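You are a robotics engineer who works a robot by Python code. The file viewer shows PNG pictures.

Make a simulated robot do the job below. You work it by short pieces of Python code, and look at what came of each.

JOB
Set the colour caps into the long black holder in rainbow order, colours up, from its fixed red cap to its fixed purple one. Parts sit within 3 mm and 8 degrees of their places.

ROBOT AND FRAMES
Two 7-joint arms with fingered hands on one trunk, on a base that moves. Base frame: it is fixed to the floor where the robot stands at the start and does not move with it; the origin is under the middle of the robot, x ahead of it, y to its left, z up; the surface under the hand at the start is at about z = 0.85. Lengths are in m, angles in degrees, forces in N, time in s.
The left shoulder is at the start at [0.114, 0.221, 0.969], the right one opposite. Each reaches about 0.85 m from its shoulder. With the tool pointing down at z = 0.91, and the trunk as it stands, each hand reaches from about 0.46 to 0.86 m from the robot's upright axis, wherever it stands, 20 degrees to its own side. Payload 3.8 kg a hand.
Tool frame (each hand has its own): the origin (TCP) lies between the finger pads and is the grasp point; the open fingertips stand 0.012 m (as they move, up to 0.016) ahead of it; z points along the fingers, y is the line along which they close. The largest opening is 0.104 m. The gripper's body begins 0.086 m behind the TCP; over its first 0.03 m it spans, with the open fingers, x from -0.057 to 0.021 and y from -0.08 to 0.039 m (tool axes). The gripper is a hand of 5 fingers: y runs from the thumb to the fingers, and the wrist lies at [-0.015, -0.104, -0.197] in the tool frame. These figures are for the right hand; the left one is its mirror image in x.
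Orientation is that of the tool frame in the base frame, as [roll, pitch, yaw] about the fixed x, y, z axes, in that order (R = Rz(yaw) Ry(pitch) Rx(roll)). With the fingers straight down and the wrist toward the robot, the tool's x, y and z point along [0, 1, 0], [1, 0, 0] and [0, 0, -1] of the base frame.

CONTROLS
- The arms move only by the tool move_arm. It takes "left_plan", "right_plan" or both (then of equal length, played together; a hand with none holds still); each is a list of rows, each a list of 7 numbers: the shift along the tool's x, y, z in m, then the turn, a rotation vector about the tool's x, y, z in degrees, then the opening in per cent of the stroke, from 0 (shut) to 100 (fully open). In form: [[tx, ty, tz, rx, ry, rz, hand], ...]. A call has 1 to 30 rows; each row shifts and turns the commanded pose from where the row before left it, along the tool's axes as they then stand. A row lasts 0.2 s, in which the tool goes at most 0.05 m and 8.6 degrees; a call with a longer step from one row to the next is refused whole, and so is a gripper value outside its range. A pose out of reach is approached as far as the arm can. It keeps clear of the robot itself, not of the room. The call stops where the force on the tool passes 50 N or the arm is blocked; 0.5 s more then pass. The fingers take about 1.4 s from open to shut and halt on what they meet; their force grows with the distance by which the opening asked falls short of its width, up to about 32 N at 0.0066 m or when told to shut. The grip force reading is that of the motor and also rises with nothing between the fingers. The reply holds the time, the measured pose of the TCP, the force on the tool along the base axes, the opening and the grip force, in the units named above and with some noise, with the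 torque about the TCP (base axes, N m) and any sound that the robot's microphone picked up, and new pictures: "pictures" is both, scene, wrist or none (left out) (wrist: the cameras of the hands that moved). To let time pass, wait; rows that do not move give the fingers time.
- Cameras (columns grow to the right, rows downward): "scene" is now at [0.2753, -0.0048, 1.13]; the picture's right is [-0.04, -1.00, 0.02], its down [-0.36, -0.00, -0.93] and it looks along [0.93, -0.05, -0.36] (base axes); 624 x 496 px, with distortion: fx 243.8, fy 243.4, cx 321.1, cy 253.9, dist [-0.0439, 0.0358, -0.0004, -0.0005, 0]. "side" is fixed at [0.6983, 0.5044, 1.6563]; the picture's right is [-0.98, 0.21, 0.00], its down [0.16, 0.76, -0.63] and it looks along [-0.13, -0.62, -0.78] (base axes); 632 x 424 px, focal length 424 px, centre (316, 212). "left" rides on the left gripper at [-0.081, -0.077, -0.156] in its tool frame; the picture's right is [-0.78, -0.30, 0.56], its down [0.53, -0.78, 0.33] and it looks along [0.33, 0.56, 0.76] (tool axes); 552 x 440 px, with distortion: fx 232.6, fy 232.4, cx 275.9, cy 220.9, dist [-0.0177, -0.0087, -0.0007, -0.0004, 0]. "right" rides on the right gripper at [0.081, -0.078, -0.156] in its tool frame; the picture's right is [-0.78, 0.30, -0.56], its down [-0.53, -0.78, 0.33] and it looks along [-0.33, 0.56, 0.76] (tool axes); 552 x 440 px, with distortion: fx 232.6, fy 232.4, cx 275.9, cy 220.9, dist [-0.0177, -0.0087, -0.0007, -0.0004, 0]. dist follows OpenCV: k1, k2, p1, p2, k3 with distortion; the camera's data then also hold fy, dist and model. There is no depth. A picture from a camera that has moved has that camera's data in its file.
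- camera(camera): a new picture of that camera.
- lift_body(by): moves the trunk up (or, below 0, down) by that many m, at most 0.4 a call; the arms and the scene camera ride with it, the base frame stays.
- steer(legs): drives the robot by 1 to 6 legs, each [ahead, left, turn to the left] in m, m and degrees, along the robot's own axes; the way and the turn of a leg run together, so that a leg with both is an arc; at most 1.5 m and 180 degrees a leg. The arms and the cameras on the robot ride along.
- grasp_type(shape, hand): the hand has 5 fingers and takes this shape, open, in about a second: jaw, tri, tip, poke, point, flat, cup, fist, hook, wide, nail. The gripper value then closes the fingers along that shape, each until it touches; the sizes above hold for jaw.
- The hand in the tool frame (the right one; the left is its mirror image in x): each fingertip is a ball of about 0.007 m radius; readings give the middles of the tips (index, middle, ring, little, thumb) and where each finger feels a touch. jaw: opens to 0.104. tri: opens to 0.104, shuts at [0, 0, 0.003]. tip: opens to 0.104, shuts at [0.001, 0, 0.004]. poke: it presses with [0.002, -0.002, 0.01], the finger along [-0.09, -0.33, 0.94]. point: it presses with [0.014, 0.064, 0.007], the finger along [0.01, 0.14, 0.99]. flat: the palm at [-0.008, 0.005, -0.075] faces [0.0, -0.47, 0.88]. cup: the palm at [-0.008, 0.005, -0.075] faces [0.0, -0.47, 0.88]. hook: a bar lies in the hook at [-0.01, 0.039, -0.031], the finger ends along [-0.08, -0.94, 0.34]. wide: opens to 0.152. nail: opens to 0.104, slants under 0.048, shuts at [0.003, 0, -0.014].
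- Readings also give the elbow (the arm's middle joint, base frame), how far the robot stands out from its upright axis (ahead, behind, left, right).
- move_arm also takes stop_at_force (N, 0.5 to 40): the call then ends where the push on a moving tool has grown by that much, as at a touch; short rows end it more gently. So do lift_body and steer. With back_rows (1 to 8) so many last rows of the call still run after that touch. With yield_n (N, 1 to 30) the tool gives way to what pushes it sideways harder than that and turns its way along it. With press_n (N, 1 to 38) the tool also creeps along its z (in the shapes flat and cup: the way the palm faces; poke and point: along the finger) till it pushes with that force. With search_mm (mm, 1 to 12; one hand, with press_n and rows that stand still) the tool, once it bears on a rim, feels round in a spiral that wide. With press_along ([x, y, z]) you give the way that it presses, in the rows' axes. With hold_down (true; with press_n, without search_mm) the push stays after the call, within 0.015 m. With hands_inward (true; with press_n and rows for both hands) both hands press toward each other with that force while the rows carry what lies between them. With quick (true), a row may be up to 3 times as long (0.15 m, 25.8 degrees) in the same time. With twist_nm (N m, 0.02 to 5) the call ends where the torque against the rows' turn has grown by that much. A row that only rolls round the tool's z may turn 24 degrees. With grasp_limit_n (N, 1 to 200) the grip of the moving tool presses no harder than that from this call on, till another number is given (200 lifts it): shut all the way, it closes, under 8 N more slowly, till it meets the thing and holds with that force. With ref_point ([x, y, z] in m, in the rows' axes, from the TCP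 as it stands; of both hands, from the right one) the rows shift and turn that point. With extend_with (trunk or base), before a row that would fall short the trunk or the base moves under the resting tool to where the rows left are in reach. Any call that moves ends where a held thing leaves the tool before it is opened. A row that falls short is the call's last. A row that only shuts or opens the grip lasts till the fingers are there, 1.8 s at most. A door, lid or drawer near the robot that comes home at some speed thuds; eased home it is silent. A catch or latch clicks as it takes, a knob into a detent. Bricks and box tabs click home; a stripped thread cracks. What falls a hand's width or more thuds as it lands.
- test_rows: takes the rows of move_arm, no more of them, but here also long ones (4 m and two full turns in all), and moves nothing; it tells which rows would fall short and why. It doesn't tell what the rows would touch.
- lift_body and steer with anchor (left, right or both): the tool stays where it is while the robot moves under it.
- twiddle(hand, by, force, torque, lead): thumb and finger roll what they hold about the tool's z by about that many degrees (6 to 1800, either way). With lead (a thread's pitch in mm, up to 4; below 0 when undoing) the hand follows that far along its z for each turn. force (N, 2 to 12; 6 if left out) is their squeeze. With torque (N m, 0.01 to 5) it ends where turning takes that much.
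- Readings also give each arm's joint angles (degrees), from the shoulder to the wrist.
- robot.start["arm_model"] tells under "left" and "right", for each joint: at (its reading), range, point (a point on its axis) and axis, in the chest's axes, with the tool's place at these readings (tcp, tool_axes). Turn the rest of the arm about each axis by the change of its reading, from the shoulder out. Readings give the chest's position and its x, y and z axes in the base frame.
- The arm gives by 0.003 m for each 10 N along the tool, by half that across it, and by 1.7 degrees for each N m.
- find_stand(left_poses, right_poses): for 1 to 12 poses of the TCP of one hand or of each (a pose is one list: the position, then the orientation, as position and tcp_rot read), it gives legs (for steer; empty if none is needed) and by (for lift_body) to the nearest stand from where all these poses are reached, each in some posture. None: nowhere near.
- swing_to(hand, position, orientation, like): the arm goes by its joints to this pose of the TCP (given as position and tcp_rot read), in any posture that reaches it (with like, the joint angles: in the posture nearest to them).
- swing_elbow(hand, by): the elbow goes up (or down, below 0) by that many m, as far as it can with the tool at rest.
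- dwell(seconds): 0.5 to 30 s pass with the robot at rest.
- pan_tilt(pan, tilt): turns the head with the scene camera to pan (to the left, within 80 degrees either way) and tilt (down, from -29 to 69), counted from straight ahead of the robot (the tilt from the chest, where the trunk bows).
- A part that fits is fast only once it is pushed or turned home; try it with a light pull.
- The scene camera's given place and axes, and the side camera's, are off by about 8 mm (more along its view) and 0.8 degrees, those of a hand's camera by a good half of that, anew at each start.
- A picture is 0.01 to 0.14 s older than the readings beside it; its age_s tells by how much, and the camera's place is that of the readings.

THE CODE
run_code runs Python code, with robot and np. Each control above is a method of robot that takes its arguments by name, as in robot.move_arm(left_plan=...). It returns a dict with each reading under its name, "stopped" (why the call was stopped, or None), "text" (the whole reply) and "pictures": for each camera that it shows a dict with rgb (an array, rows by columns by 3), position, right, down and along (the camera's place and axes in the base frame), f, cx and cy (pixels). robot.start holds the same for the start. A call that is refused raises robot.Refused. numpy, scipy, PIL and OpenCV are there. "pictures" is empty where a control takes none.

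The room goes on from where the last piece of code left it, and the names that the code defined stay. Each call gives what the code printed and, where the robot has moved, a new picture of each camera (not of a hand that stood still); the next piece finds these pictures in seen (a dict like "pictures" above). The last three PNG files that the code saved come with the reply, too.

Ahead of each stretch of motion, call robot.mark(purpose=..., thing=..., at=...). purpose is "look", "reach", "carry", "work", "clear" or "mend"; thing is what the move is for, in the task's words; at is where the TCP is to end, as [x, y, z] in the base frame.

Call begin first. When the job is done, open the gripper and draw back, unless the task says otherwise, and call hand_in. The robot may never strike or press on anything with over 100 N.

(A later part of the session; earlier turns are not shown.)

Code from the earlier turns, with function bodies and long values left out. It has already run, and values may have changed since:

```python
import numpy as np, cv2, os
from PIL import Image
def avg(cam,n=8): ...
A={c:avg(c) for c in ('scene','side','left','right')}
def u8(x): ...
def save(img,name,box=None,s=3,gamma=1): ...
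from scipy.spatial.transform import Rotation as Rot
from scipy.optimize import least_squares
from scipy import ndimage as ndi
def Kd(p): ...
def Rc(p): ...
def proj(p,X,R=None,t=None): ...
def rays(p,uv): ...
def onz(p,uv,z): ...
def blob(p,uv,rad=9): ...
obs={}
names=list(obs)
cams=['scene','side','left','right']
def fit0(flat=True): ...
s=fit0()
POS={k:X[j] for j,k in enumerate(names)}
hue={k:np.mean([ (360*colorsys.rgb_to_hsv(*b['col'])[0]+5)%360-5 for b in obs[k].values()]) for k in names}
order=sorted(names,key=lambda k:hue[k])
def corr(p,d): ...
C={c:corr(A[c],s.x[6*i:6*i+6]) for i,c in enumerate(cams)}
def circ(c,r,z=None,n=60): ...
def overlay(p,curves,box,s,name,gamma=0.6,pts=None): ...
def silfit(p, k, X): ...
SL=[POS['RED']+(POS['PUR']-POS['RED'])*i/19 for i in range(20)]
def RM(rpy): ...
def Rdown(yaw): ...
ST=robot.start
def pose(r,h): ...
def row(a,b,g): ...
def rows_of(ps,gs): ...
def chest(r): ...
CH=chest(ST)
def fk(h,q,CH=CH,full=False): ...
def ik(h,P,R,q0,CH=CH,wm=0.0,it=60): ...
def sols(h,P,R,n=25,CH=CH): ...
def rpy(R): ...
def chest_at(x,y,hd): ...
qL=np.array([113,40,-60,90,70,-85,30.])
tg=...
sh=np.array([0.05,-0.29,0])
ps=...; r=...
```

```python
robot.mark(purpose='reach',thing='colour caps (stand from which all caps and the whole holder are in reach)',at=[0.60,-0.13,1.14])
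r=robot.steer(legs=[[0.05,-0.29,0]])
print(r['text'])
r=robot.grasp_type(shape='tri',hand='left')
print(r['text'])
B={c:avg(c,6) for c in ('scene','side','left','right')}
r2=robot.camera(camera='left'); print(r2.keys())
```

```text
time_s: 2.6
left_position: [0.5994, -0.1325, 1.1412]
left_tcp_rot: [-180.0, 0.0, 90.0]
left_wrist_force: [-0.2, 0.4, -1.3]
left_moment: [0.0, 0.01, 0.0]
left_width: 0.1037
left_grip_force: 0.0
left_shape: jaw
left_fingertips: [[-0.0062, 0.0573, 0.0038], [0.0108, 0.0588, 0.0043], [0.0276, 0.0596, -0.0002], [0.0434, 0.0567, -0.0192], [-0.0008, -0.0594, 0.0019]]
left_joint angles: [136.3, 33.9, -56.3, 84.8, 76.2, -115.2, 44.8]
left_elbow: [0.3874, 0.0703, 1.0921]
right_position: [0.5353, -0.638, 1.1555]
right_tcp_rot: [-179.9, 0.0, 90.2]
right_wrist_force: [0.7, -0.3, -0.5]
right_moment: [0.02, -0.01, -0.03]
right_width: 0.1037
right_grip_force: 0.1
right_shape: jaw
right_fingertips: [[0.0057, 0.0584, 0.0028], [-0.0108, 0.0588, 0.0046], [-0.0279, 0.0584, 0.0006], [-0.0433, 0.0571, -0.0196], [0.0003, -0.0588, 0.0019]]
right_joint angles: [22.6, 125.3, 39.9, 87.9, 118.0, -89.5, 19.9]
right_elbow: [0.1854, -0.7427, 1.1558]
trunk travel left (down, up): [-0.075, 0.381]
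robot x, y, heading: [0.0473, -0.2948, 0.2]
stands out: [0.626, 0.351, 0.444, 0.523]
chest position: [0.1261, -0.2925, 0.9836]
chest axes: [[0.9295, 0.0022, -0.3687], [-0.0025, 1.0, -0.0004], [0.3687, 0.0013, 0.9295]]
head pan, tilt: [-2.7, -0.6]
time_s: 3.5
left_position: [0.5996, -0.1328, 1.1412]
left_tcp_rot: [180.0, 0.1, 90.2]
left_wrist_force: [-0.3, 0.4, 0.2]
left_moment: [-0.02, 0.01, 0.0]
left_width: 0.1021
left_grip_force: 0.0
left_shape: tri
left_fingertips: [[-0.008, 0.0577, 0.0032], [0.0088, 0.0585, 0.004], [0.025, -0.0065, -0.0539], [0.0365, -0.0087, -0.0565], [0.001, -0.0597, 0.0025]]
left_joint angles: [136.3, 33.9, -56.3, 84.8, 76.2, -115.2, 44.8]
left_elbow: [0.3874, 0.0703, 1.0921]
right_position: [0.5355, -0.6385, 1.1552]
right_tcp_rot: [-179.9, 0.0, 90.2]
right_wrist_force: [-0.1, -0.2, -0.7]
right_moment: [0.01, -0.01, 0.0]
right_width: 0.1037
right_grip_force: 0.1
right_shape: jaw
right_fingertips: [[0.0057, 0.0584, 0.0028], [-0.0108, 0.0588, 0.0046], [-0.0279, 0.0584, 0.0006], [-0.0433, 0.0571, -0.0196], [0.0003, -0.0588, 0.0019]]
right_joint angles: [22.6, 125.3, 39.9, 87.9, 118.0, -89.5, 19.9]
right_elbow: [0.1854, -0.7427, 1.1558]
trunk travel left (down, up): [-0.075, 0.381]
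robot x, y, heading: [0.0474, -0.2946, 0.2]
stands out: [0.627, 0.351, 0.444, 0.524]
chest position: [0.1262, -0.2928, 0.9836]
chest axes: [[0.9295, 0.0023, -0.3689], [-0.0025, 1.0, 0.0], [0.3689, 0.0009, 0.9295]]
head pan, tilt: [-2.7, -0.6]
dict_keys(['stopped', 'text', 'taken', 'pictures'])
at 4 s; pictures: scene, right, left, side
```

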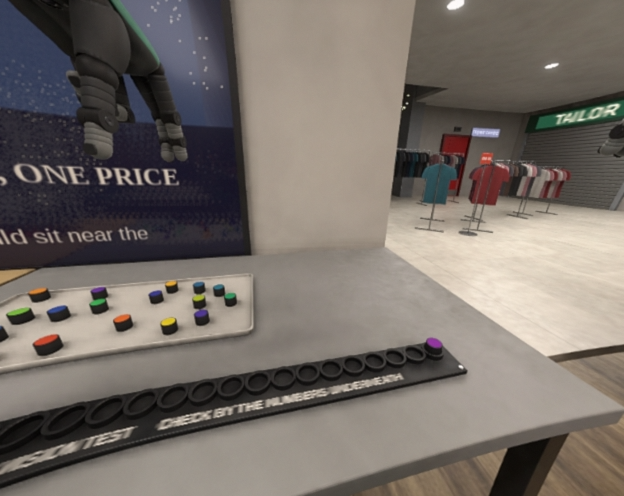

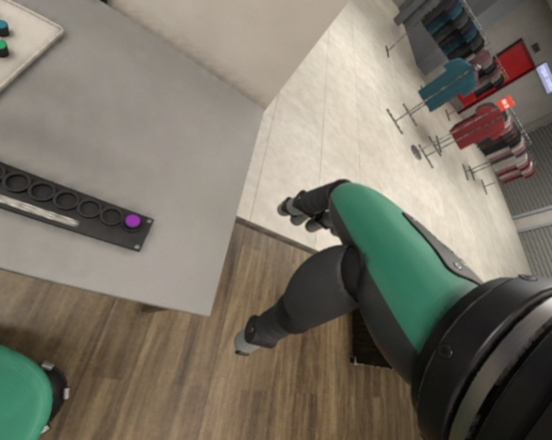

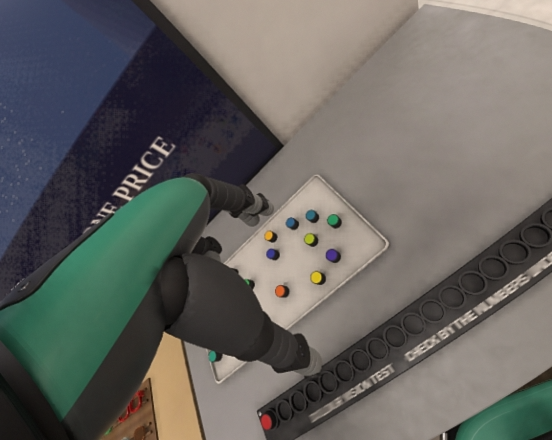

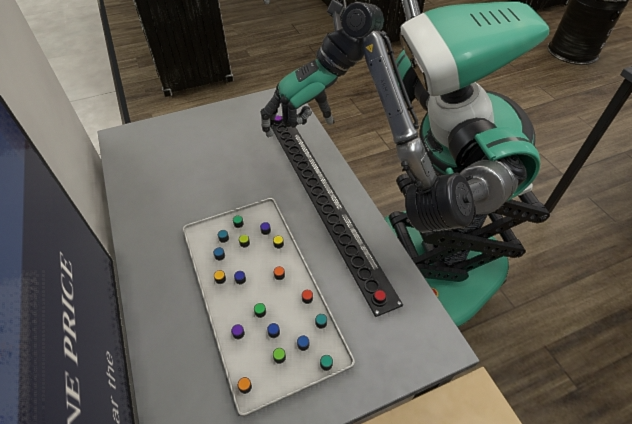

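```python
def mount(p,d):
    q=dict(p); R0=Rc(p); R=R0@cv2.Rodrigues(np.array(d[3:6],float))[0]; q['position']=p['position']+R0@d[:3]
    q['right'],q['down'],q['along']=R.T; return q
MO={}
for i,c in enumerate(cams):
    R0=Rc(A[c]); d=s.x[6*i:6*i+6]; MO[c]=np.r_[R0.T@d[:3],R0.T@d[3:]]
VIEWS=[dict(cam=c,p={k:v for k,v in A[c].items() if k!='rgb'},obs={k:obs[k][c]['uv'] for k in names if c in obs[k]}) for c in cams]
CAPR=0.0112
def detect(c,p,keys,tol=5,verbose=False):
    q=mount(p,MO[c]); out={}
    for k in keys:
        Y=(POS[k]-q['position'])@Rc(q)
        if Y[2]<0.05 or np.hypot(Y[0],Y[1])/Y[2]>1.7: continue
        cc=proj(q,circ(POS[k],CAPR)); H,W,_=p['rgb'].shape
        if cc.min()<2 or cc[:,0].max()>W-3 or cc[:,1].max()>H-3: continue
        M=cv2.moments(cc.astype(np.float32)); ar=abs(M['m00']); cen=np.array([M['m10'],M['m01']])/M['m00']
        uv=proj(q,POS[k])[0]
        b=blob2(p,cen,cc,hue[k])
        if b is None: continue
        ok=0.72<b['area']/ar<1.3 and np.linalg.norm(b['uv']-cen)<tol
        if verbose: print(c,k,(b['uv']-cen).round(1),round(b['area']/ar,2),ok)
        if ok: out[k]=b['uv']-(cen-uv)
    return out
def blob2(p,cen,cc,h0):
    img=np.asarray(p['rgb'],float); H,W,_=img.shape
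    rad=np.linalg.norm(cc-cen,axis=1).max(); m=int(rad+8)
    x0,x1,y0,y1=max(int(cen[0])-m,0),min(int(cen[0])+m+1,W),max(int(cen[1])-m,0),min(int(cen[1])+m+1,H)
    w=img[y0:y1,x0:x1]; yy,xx=np.mgrid[y0:y1,x0:x1]
    hsv=cv2.cvtColor((w/255).astype(np.float32),cv2.COLOR_RGB2HSV)
    ch=w.max(2)-w.min(2); dh=np.abs((hsv[...,0]-h0+180)%360-180)
    m0=(dh<9)&(hsv[...,1]>0.42)&(ch>25)
    lab,n=ndi.label(m0)
    if n==0: return None
    i=1+np.argmax(ndi.sum(m0,lab,range(1,n+1))); m0=lab==i
    if m0.sum()<6: return None
    core=ndi.binary_erosion(m0,iterations=max(1,int(rad/5)))
    if core.sum()<2: core=m0
    c=np.median(w[core],0); cz=c-c.mean()
    # chroma along the cap's colour, with the grey cast of the picture taken out
    g=np.median(w.reshape(-1,3)[(hsv[...,1]<0.3).ravel()],0) if (hsv[...,1]<0.3).sum()>10 else np.ones(3)
    g=g/np.linalg.norm(g); cz=c-g*(g@c)
    sc=(w@cz)/(cz@cz)
    lab,_=ndi.label(sc>0.5); ids=lab[core]; ids=ids[ids>0]
    if len(ids)==0: return None
    mm=lab==np.bincount(ids).argmax(); md=ndi.binary_dilation(mm,iterations=2)
    wt=np.clip((sc-0.25)/0.5,0,1)*md
    return dict(uv=np.array([(wt*xx).sum(),(wt*yy).sum()])/wt.sum(),area=wt.sum(),col=c,mask=(wt,x0,y0))
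VIEWS=[]
for S in (A,B):
    for c in cams:
        o=detect(c,S[c],names,tol=6,verbose=(S is B and c=='left'))
        VIEWS.append(dict(cam=c,p={k:v for k,v in S[c].items() if k!='rgb'},obs=o)); print(c,len(o))
def BA(views,verbose=True):
    nv=len(views)
    def unpack(x): return x[:24].reshape(4,6),x[24:24+6*nv].reshape(nv,6),x[24+6*nv:].reshape(-1,3)
    idx=[np.array([names.index(k) for k in v['obs']],int) for v in views]; uvs=[np.array(list(v['obs'].values())).reshape(-1,2) for v in views]
    R0s=[Rc(v['p']) for v in views]
    def res(x,split=False):
        m,e,X=unpack(x); r=[]; rv=[]
        for i,c in enumerate(cams):
            k=1 if c in('scene','side') else .55
            r+=[m[i,:3]/(np.array([.005,.005,.012])*k),m[i,3:]/(np.radians(.5)*k)]
        for j,v in enumerate(views):
            d=m[cams.index(v['cam'])]+e[j]
            k=0.05 if v['cam']=='side' else 1
            r+=[e[j,:3]/(0.0004*k),e[j,3:]/(np.radians(0.06)*k)]
            if len(idx[j]):
                rr=(proj(v['p'],X[idx[j]],R0s[j]@cv2.Rodrigues(d[3:].copy())[0],v['p']['position']+R0s[j]@d[:3])-uvs[j])
                r.append(rr.ravel()/0.2); rv.append(rr)
            else: rv.append(np.zeros((1,2)))
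        r+=[(X[:18,2]-X[:18,2].mean())/0.0001,[(X[18,2]-X[19,2])/0.0001]]
        return rv if split else np.concatenate(r)
    x0=np.r_[np.concatenate([MO[c] for c in cams]),np.zeros(6*nv),np.concatenate([POS0[k] for k in names])]
    so=least_squares(res,x0,x_scale=1e-3,loss='soft_l1',f_scale=2.0)
    m,e,X=unpack(so.x)
    cov=np.linalg.inv(so.jac.T@so.jac); sd=np.sqrt(np.diag(cov))
    if verbose:
        print('cost',so.cost,len(so.fun))
        for i,c in enumerate(cams): print(c,(m[i,:3]*1000).round(1),np.degrees(m[i,3:]).round(2),'sd',(sd[6*i:6*i+3]*1000).round(1))
        for j,(v,rr) in enumerate(zip(views,res(so.x,True))): print(' ',v['cam'],len(v['obs']),'rms',np.sqrt((rr**2).mean()).round(2),(e[j,:3]*1000).round(1),np.degrees(e[j,3:]).round(2))
        for k in ('RED','r1','o2','g2','PUR'):
            j=names.index(k); print(k,X[j].round(4),'sd',(sd[24+6*nv+3*j:][:3]*1000).round(1))
        print('pitch',np.linalg.norm(X[18]-X[19])/19)
    return {c:m[i] for i,c in enumerate(cams)},{k:X[j] for j,k in enumerate(names)}
POS0=dict(POS)
MO,POS0=BA(VIEWS); POS=dict(POS0)
```

```text
scene 20
side 20
left 19
right 12
scene 16
side 20
left g2 [ 1.4 -0.7] 0.88 True
left v1 [ 1.6 -0.4] 0.86 True
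left c2 [ 1.1 -0.7] 0.84 True
left yg [ 1.2 -0.4] 0.94 True
left y [ 1.5 -0.2] 0.93 True
left c3 [ 0.8 -0.5] 0.83 True
left am [ 0.6 -0.1] 0.98 True
left in [ 0.6 -0. ] 0.87 True
left o1 [1.1 0.2] 0.96 True
left g3 [0.4 1.1] 0.86 True
left RED [1.4 1.4] 0.92 True
left 11
right 1
cost 17.373479445548867 329
scene [ 5.2  0.7 -8.9] [ 0.03  0.64 -0.26] sd [2.  2.5 3.1]
side [-0.3 -0.6 -0.3] [ 0.31 -0.04  0.01] sd [3.1 2.8 3.2]
left [-1.4  0.6 19.6] [-0.14  0.45 -0.13] sd [2.1 2.  3.2]
right [ 0.7  0.4 -4.2] [-0.15  0.03  0.17] sd [2.1 2.1 3.4]
  scene 20 rms 0.06 [ 0.1  0.  -0.1] [-0.01  0.01 -0.  ]
  side 20 rms 0.04 [ 0.  0. -0.] [-0.  0.  0.]
  left 19 rms 0.05 [ 0.1  0.  -0.3] [-0.03  0.01 -0.07]
  right 12 rms 0.04 [-0.  -0.2 -0. ] [ 0.03 -0.    0.03]
  scene 16 rms 0.06 [-0.  -0.   0.1] [ 0.01 -0.   -0.  ]
  side 20 rms 0.04 [-0. -0.  0.] [ 0. -0. -0.]
  left 11 rms 0.06 [-0.1 -0.   0.3] [0.03 0.01 0.06]
  right 1 rms 0.08 [0.  0.3 0. ] [-0.04  0.   -0.02]
RED [0.4844 0.1181 0.8773] sd [2.6 2.  3. ]
r1 [0.6302 0.0837 0.873 ] sd [2.6 2.  3. ]
o2 [0.7756 0.2361 0.873 ] sd [2.7 2.2 3. ]
g2 [ 0.7531 -0.145   0.873 ] sd [2.6 2.  3. ]
PUR [ 0.6034 -0.4968  0.8773] sd [2.7 2.1 3. ]
pitch 0.03296274979213482
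at 4 s; pictures: none, as the robot has not moved
```

```python
def sphere(p,c,rad):
    v=c-p['position']; v/=np.linalg.norm(v); a=np.cross(v,[0.3,0.2,1]); a/=np.linalg.norm(a); b=np.cross(v,a)
    t=np.linspace(0,2*np.pi,40); return c+rad*(np.outer(np.cos(t),a)+np.outer(np.sin(t),b))
def tipcurves(q,r,h='left'):
    P,R=pose(r,h); return [(sphere(q,P+R@np.array(t),0.007),(255,255,0)) for t in r[h+'_fingertips']]
q=mount(B['left'],MO['left']); overlay(q,tipcurves(q,r),(190,160,350,400),5,'a.png')
q=mount(B['right'],MO['right']); overlay(q,tipcurves(q,r,'right'),(200,160,360,400),5,'b.png')
for rr,pp in ((ST,A['left']),(r,B['left'])):
    P,R=pose(rr,'left'); print(R.T@(pp['position']-P), Rot.from_matrix(R.T@Rc(pp)).as_rotvec(degrees=True))
```

```text
[-0.08213444 -0.07695677 -0.1551    ] [ -38.68336553  -38.40979393 -143.64748162]
[-0.08399831 -0.07789274 -0.15445363] [ -38.86971192  -38.44232172 -143.6274039 ]
at 4 s; pictures: a.png, b.png
```

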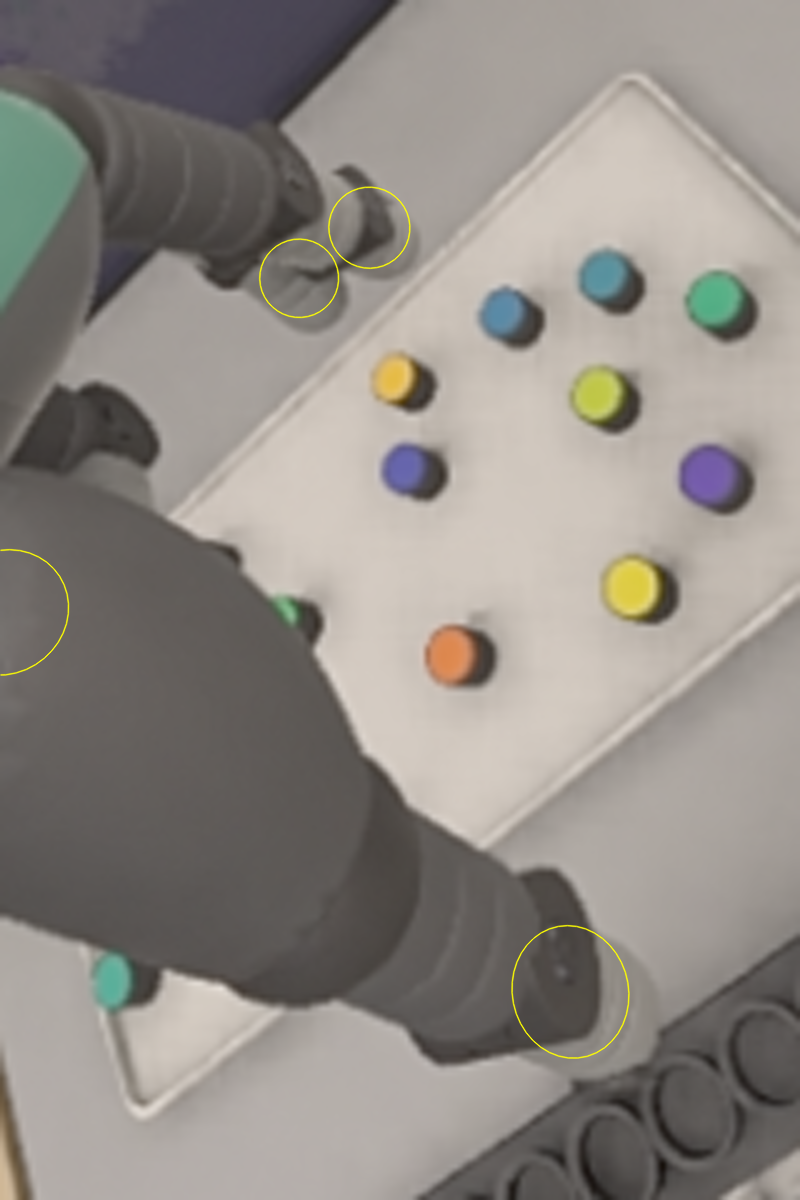

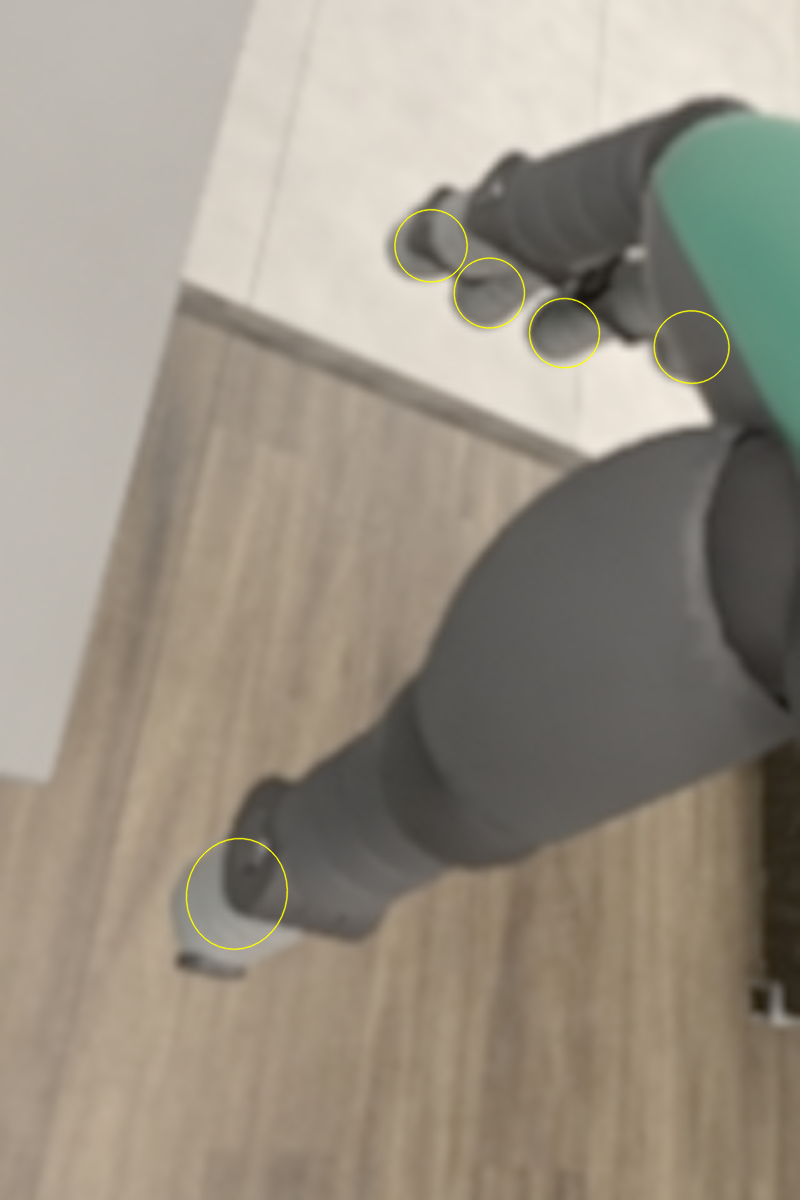

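```python
RCT=np.array([[-0.7757,-0.297,0.557],[0.5356,-0.7766,0.332],[0.334,0.5557,0.7613]]).T
U,_,V=np.linalg.svd(RCT); RCT=U@V; TCT=np.array([-0.081,-0.0774,-0.156])
def tool_from_cam(p):
    R=Rc(p)@RCT.T; return p['position']-R@TCT,R
for pp in (A['left'],B['left']):
    P,R=tool_from_cam(pp); print(P.round(4),np.round(rpy(R),2))
for c in ('scene','left','right'): print(c,B[c]['position']-A[c]['position'],Rot.from_matrix(Rc(B[c])@Rc(A[c]).T).as_rotvec(degrees=True).round(3))
def toolcam(p,d):
    q=dict(p); q['position']=TCT.copy(); q['right'],q['down'],q['along']=RCT.T; return mount(q,d)
q=toolcam(B['left'],MO['left'])
overlay(q,[(sphere(q,np.array(t),0.007),(255,255,0)) for t in r['left_fingertips']],(190,160,350,400),5,'a.png')
print(robot.camera(camera='left')['text'])
```

```text
[0.5513 0.1576 1.1395] [-1.7998e+02 -3.0000e-02  9.0000e+01]
[ 0.599  -0.1352  1.1399] [ 1.7995e+02 -4.0000e-02  9.0350e+01]
scene [ 0.0492 -0.2929  0.    ] [-0.    -0.002  0.142]
left [ 0.0481 -0.2933  0.0003] [ 0.014 -0.063  0.352]
right [ 0.051 -0.292  0.001] [0.085 0.045 0.209]
taken
at 4 s; pictures: a.png
```

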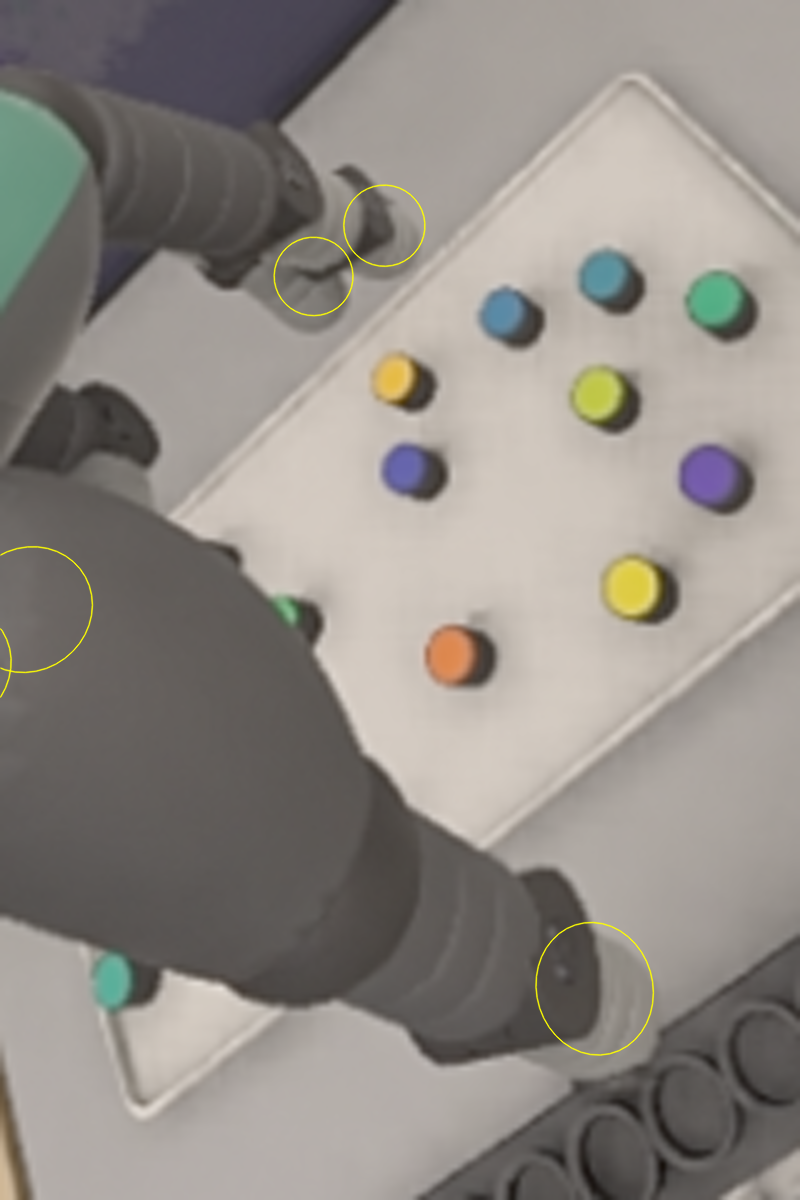

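```python
CA={c:mount(A[c],MO[c]) for c in cams}; CB={c:mount(B[c],MO[c]) for c in cams}
def tri(ps,uvs):
    M=np.zeros((3,3)); b=np.zeros(3)
    for p,uv in zip(ps,uvs):
        d=rays(p,[uv])[0]; d/=np.linalg.norm(d); Q=np.eye(3)-np.outer(d,d); M+=Q; b+=Q@p['position']
    return np.linalg.solve(M,b)
# rectified top views at a given height
def topview(p,z,x0,x1,y0,y1,res=0.0004,gamma=0.6):
    xs=np.arange(x1,x0,-res); ys=np.arange(y1,y0,-res); YY,XX=np.meshgrid(ys,xs)
    q=proj(p,np.c_[XX.ravel(),YY.ravel(),np.full(XX.size,z)]).reshape(*XX.shape,2).astype(np.float32)
    im=cv2.remap(np.asarray(p['rgb'],np.float32),q[...,0],q[...,1],cv2.INTER_CUBIC)
    return u8(255*(np.clip(im,0,255)/255)**gamma)
# profile across the near rim
e=(POS['PUR']-POS['RED']); e/=np.linalg.norm(e); nrm=np.array([-e[1],e[0],0]); print(e,nrm,np.degrees(np.arctan2(nrm[1],nrm[0])))
import matplotlib; matplotlib.use('Agg'); import matplotlib.pyplot as plt
fig,ax=plt.subplots(3,1,figsize=(12,12))
for a,z in zip(ax,(0.853,0.858,0.863)):
    for nm,p in (('sceneA',CA['scene']),('side',CA['side']),('leftA',CA['left']),('leftB',CB['left'])):
        ds=np.arange(-0.055,-0.01,0.0003); pr=[]
        for t in np.linspace(0.03,0.07,20):
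            X=POS['r1']+e*t+np.outer(ds,nrm); X[:,2]=z; q=proj(p,X)
            pr.append(ndi.map_coordinates(p['rgb'].mean(2),[q[:,1],q[:,0]],order=3))
        a.plot(ds,np.mean(pr,0),label=nm)
    a.set_title(z); a.legend(); a.grid()
plt.savefig('a.png')
```

```text
[ 1.89993383e-01 -9.81785371e-01 -1.97322930e-06] [0.98178537 0.18999338 0.        ] 10.952398038387456
Traceback (most recent call last):
  File "code15", line 16, in <module>
    import matplotlib; matplotlib.use('Agg'); import matplotlib.pyplot as plt
    ^^^^^^^^^^^^^^^^^
ModuleNotFoundError: No module named 'matplotlib'
at 4 s; pictures: none, as the robot has not moved
```

```python
def plot(series,name,W=1200,H=700):
    im=np.full((H,W,3),255,np.uint8); cols=[(255,0,0),(0,160,0),(0,0,255),(200,0,200),(0,0,0),(255,140,0)]
    xs=np.concatenate([s_[1] for s_ in series]); ys=np.concatenate([s_[2] for s_ in series])
    fx=lambda x:(x-xs.min())/np.ptp(xs)*(W-60)+40; fy=lambda y:H-30-(y-ys.min())/np.ptp(ys)*(H-60)
    for t in np.linspace(xs.min(),xs.max(),10):
        cv2.line(im,(int(fx(t)),0),(int(fx(t)),H),(220,220,220)); cv2.putText(im,'%.1f'%t,(int(fx(t))-15,H-8),0,0.45,(0,0,0))
    for i,(n,x,y) in enumerate(series):
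        cv2.polylines(im,[np.c_[fx(x),fy(y)].astype(np.int32)],False,cols[i%6],1,cv2.LINE_AA); cv2.putText(im,n,(50,20+18*i),0,0.5,cols[i%6])
    Image.fromarray(im).save(name)
ser=[]
for nm,p in (('sceneA',CA['scene']),('side',CA['side']),('leftA',CA['left']),('leftB',CB['left'])):
    ds=np.arange(-0.055,-0.0099,0.00025); pr=[]
    for t in np.linspace(0.06,0.11,20):
        X=POS['r1']+e*t+np.outer(ds,nrm); X[:,2]=0.860; q=proj(p,X)
        pr.append(ndi.map_coordinates(p['rgb'].mean(2),[q[:,1],q[:,0]],order=3))
    ser.append((nm,ds*1000,np.mean(pr,0))); v=POS['r1']+e*.08-0.03*nrm-p['position']; print(nm,'slope',(v@nrm)/-v[2])
plot(ser,'a.png')
save(B['scene']['rgb'],'b.png',(130,260,280,370),8)
```

```text
sceneA slope 1.3277095597853756
side slope -0.22575132821718494
leftA slope 0.27592700888187743
leftB slope 0.29657243912960707
at 4 s; pictures: a.png, b.png
```

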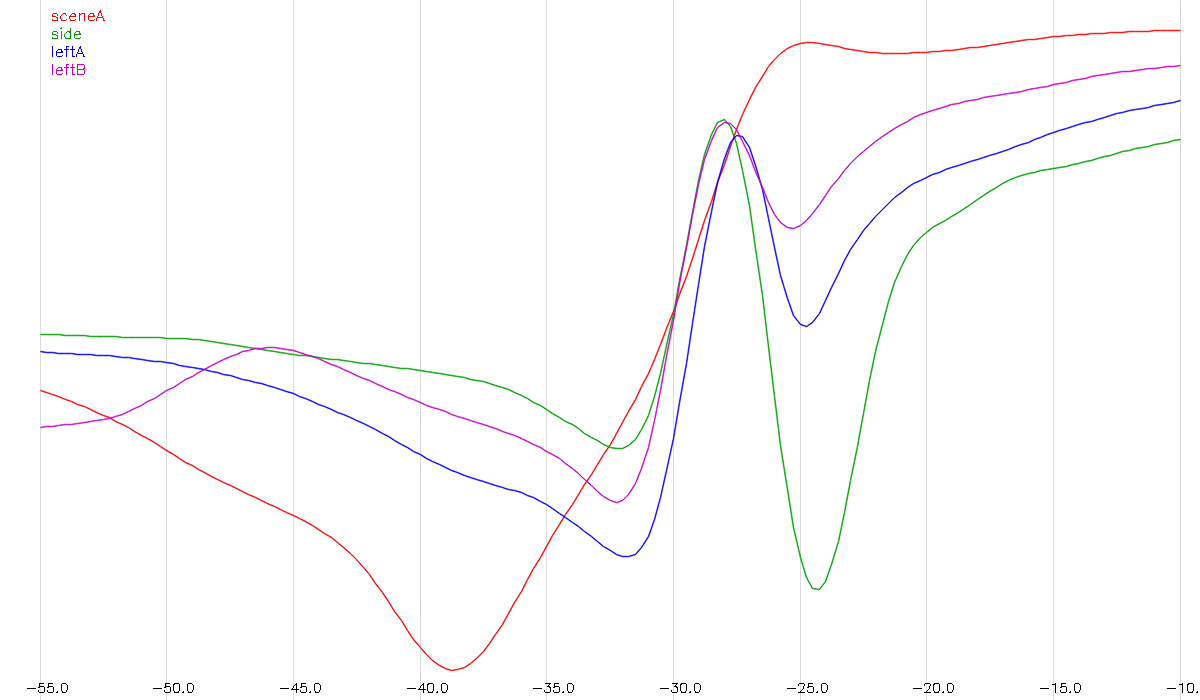

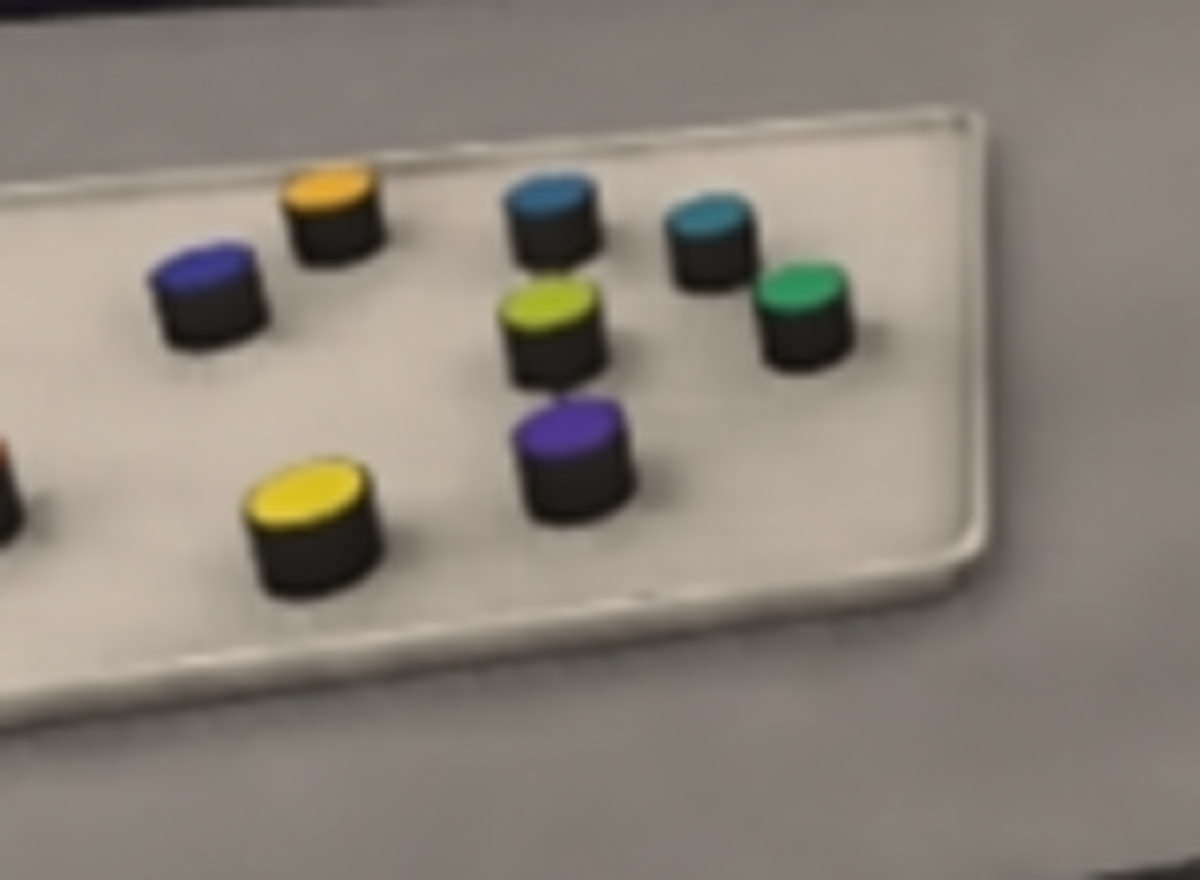

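```python
from scipy.spatial.transform import Slerp
YH=10.95
def smooth_path(wps,rad=0.03):
    # polyline with rounded corners, densely sampled
    wps=[np.array(w,float) for w in wps]; pts=[wps[0]]
    for i in range(1,len(wps)-1):
        a,b,c=wps[i-1],wps[i],wps[i+1]
        rr=rad[i-1] if hasattr(rad,'__len__') else rad
        la,lc=np.linalg.norm(a-b),np.linalg.norm(c-b)
        ra=min(rr,la*(0.75 if i==1 else 0.5)); rc=min(rr*1.8,lc*(0.75 if i==len(wps)-2 else 0.5))
        if i==len(wps)-2 and i>1: ra=min(rr*1.8,la*0.5); rc=min(rr,lc*0.75)
        p0=b+(a-b)/la*ra; p2=b+(c-b)/lc*rc
        for t in np.linspace(0,1,15): pts.append((1-t)**2*p0+2*t*(1-t)*b+t*t*p2)
    pts.append(wps[-1]); return np.array(pts)
def plan(start,wps,R1,g0,g1,vmax=0.044,acc=0.013,rad=0.03,rot_span=(0,1),g_span=(0,1),nmin=2):
    pts=smooth_path([start[0]]+list(wps),rad)
    sl=np.r_[0,np.cumsum(np.linalg.norm(np.diff(pts,axis=0),axis=1))]; L=sl[-1]
    ang=np.degrees(Rot.from_matrix(start[1].T@R1).magnitude())
    for n in range(nmin,31):
        i=np.arange(n); v=np.minimum(vmax,acc*np.minimum(i+0.6,n-i-0.4))
        if v.sum()<L: continue
        ss=np.r_[0,np.cumsum(v)]/v.sum()
        u=np.clip((np.linspace(0,1,n+1)-rot_span[0])/(rot_span[1]-rot_span[0]),0,1); u=u*u*(3-2*u)
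        if np.diff(u).max()*ang<8: break
    P=np.stack([np.interp(ss*L,sl,pts[:,j]) for j in range(3)],1)
    Rs=Slerp([0,1],Rot.from_matrix([start[1],R1]))(u).as_matrix()
    w=np.clip((np.linspace(0,1,n+1)[1:]-g_span[0])/(g_span[1]-g_span[0]),0,1)
    return rows_of(list(zip(P,Rs)),g0+(g1-g0)*w),P
def brief(r):
    P,R=pose(r,'left')
    print('t',r['time_s'],'pos',P,'rot',r['left_tcp_rot'],'F',r['left_wrist_force'],'w',r['left_width'],'gf',r['left_grip_force'],'stop',r['stopped'])
    extra=[l for l in r['text'].split('\n') if l.split(':')[0] not in ST or 'touch' in l]
    if extra: print('   ',extra)
def snap(n=3):
    p=avg('left',n); return p
def addview(p,keys,c='left',verbose=False):
    o=detect(c,p,keys,tol=6,verbose=verbose); VIEWS.append(dict(cam=c,p={k:v for k,v in p.items() if k!='rgb'},obs=o)); return o
cur=tool_from_cam(B['left'])
tgt=POS['r1']+[-0.003,-0.012,0.11]
rows,_=plan(cur,[tgt],Rdown(YH),100,36)
print(len(rows))
robot.mark(purpose='reach',thing='red-orange colour cap',at=[float(v) for v in POS['r1']])
r=robot.move_arm(left_plan=rows); brief(r); print(r['left_fingertips'],r['left_joint angles'],r['chest position'])
p1=snap(4); P,R=tool_from_cam(p1); print('cmd',tgt,'cam',P.round(4),np.round(rpy(R),2))
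print(addview(p1,names,verbose=True).keys())
```

```text
10
t 6.0 pos [0.6268 0.0726 0.9835] rot [-179.8, 0.1, 100.6] F [0.0, 0.8, 1.0] w 0.0404 gf 2.2 stop None
    ["left joints allow a turn about the tool's z of: [100.0, -110.0]"]
[[-0.0087, 0.0263, 0.0035], [0.0094, 0.026, 0.0043], [0.0244, -0.0066, -0.057], [0.0361, -0.0094, -0.0606], [-0.0007, -0.0286, 0.0029]] [124.5, 71.7, -69.0, 101.0, 77.2, -92.8, 36.4] [0.1268, -0.2921, 0.9836]
cmd [0.62717747 0.07167202 0.98297917] cam [0.628 0.072 0.983] [-179.78    0.19  100.62]
left g2 [ 1.7 -0.2] 0.89 True
left v1 [ 1.5 -0. ] 0.89 True
left c2 [ 1.4 -0.2] 0.88 True
left yg [ 1.3 -0.1] 0.91 True
left y [ 1.4 -0. ] 0.9 True
left c3 [ 1.1 -0.1] 0.88 True
left am [ 0.9 -0.1] 0.92 True
left in [0.9 0.1] 0.89 True
left o1 [ 1. -0.] 0.91 True
left r1 [0.8 0.2] 0.91 True
left g1 [0.8 0.1] 0.91 True
left v2 [ 0.8 -0.1] 0.89 True
left b2 [-0.5  2. ] 0.24 False
left b1 [ 1.3 -0.4] 0.78 True
left lg [ 0.7 -0. ] 0.9 True
left o2 [-0.  2.] 0.61 False
dict_keys(['g2', 'v1', 'c2', 'yg', 'y', 'c3', 'am', 'in', 'o1', 'r1', 'g1', 'v2', 'b1', 'lg'])
at 6 s; pictures: scene, left, side
```

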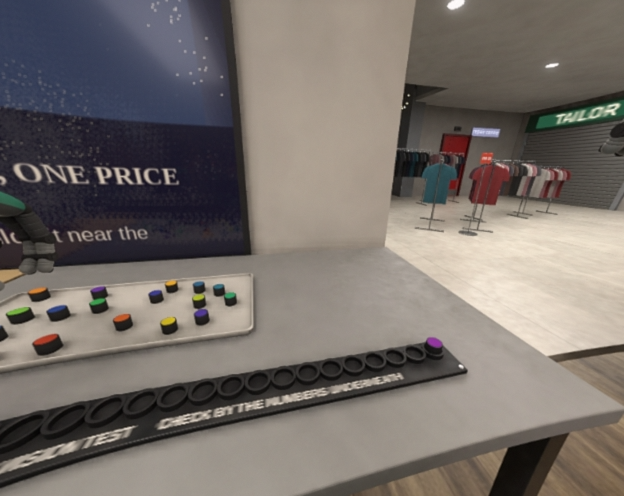

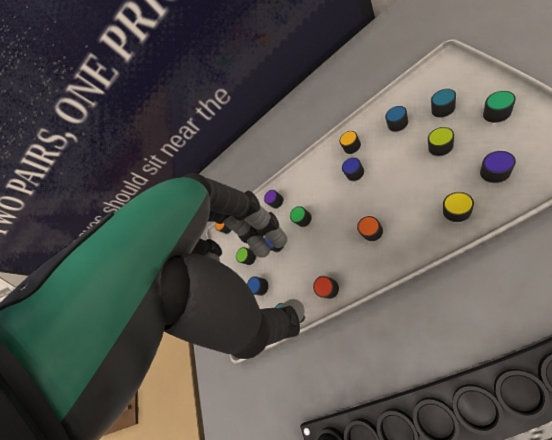

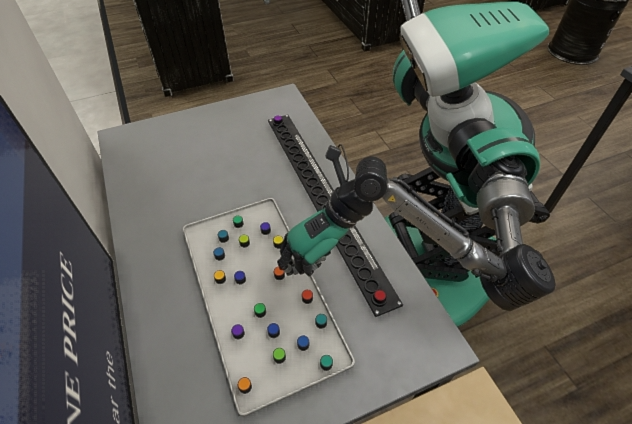

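```python
VIEWS[-1]['obs'].pop('b1')
MO,POS0=BA(VIEWS); POS=dict(POS0)
q=toolcam(p1,MO['left'])
overlay(q,[(sphere(q,np.array(t),0.007),(255,255,0)) for t in r['left_fingertips']],(220,190,350,340),8,'a.png')
```

```text
cost 19.37884017164778 361
scene [ 5.7  0.9 -7.3] [ 0.02  0.64 -0.26] sd [1.8 2.4 2.6]
side [-1.2 -0.2  1.1] [ 0.32 -0.07  0.03] sd [2.8 2.7 2.7]
left [-1.1 -0.5 20.9] [-0.14  0.45 -0.14] sd [2.  1.8 2.8]
right [ 1.  -0.  -2.7] [-0.17  0.04  0.16] sd [2.  1.9 3. ]
  scene 20 rms 0.07 [ 0.1  0.  -0.1] [-0.    0.01 -0.  ]
  side 20 rms 0.04 [ 0.  0. -0.] [-0.  0.  0.]
  left 19 rms 0.04 [ 0.2  0.  -0.3] [-0.03  0.04 -0.05]
  right 12 rms 0.04 [ 0.  -0.3 -0. ] [ 0.03 -0.    0.03]
  scene 16 rms 0.07 [-0.1 -0.   0. ] [ 0. -0.  0.]
  side 20 rms 0.04 [-0. -0.  0.] [ 0. -0. -0.]
  left 11 rms 0.06 [ 0.  -0.   0.3] [0.02 0.03 0.07]
  right 1 rms 0.08 [0.  0.3 0. ] [-0.04  0.   -0.02]
  left 13 rms 0.04 [-0.2 -0.   0.1] [-0.   -0.05 -0.02]
RED [0.4857 0.1174 0.8766] sd [2.1 1.8 2.8]
r1 [0.6314 0.083  0.8722] sd [2.1 1.8 2.8]
o2 [0.7768 0.2353 0.8722] sd [2.2 1.8 2.8]
g2 [ 0.7542 -0.1457  0.8723] sd [2.2 1.8 2.8]
PUR [ 0.6046 -0.4974  0.8766] sd [2.3 1.9 2.8]
pitch 0.03295668322994772
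at 6 s; pictures: a.png
```

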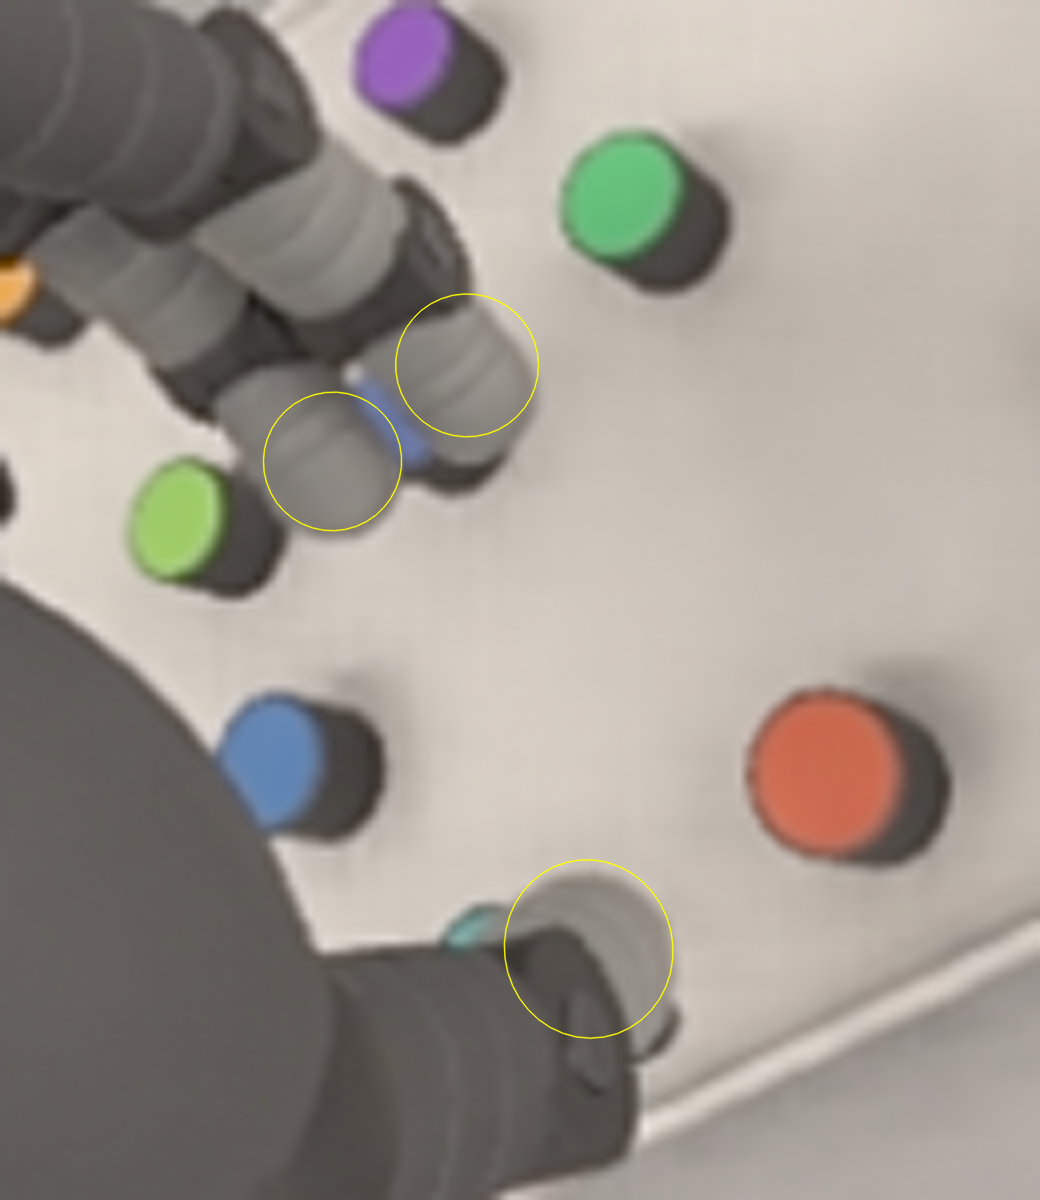

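```python
ps=avg('scene',5); q=mount(ps,MO['scene']); P,R=tool_from_cam(p1)
i1=overlay(q,[(sphere(q,P+R@np.array(t),0.007),(255,255,0)) for t in r['left_fingertips']],(0,220,70,290),10,'a.png')
tipsB=[[-0.008, 0.0577, 0.0032], [0.0088, 0.0585, 0.004], [0.001, -0.0597, 0.0025]]
q=mount(B['scene'],MO['scene']); P,R=tool_from_cam(B['left'])
overlay(q,[(sphere(q,P+R@np.array(t),0.007),(255,255,0)) for t in tipsB],(70,110,200,175),10,'b.png')
q=mount(A['scene'],MO['scene']); P,R=tool_from_cam(A['left'])
overlay(q,[(sphere(q,P+R@np.array(t),0.007),(255,255,0)) for t in ST['left_fingertips']],(70,110,200,175),10,'c.png')
```

```text
at 6 s; pictures: a.png, b.png, c.png
```

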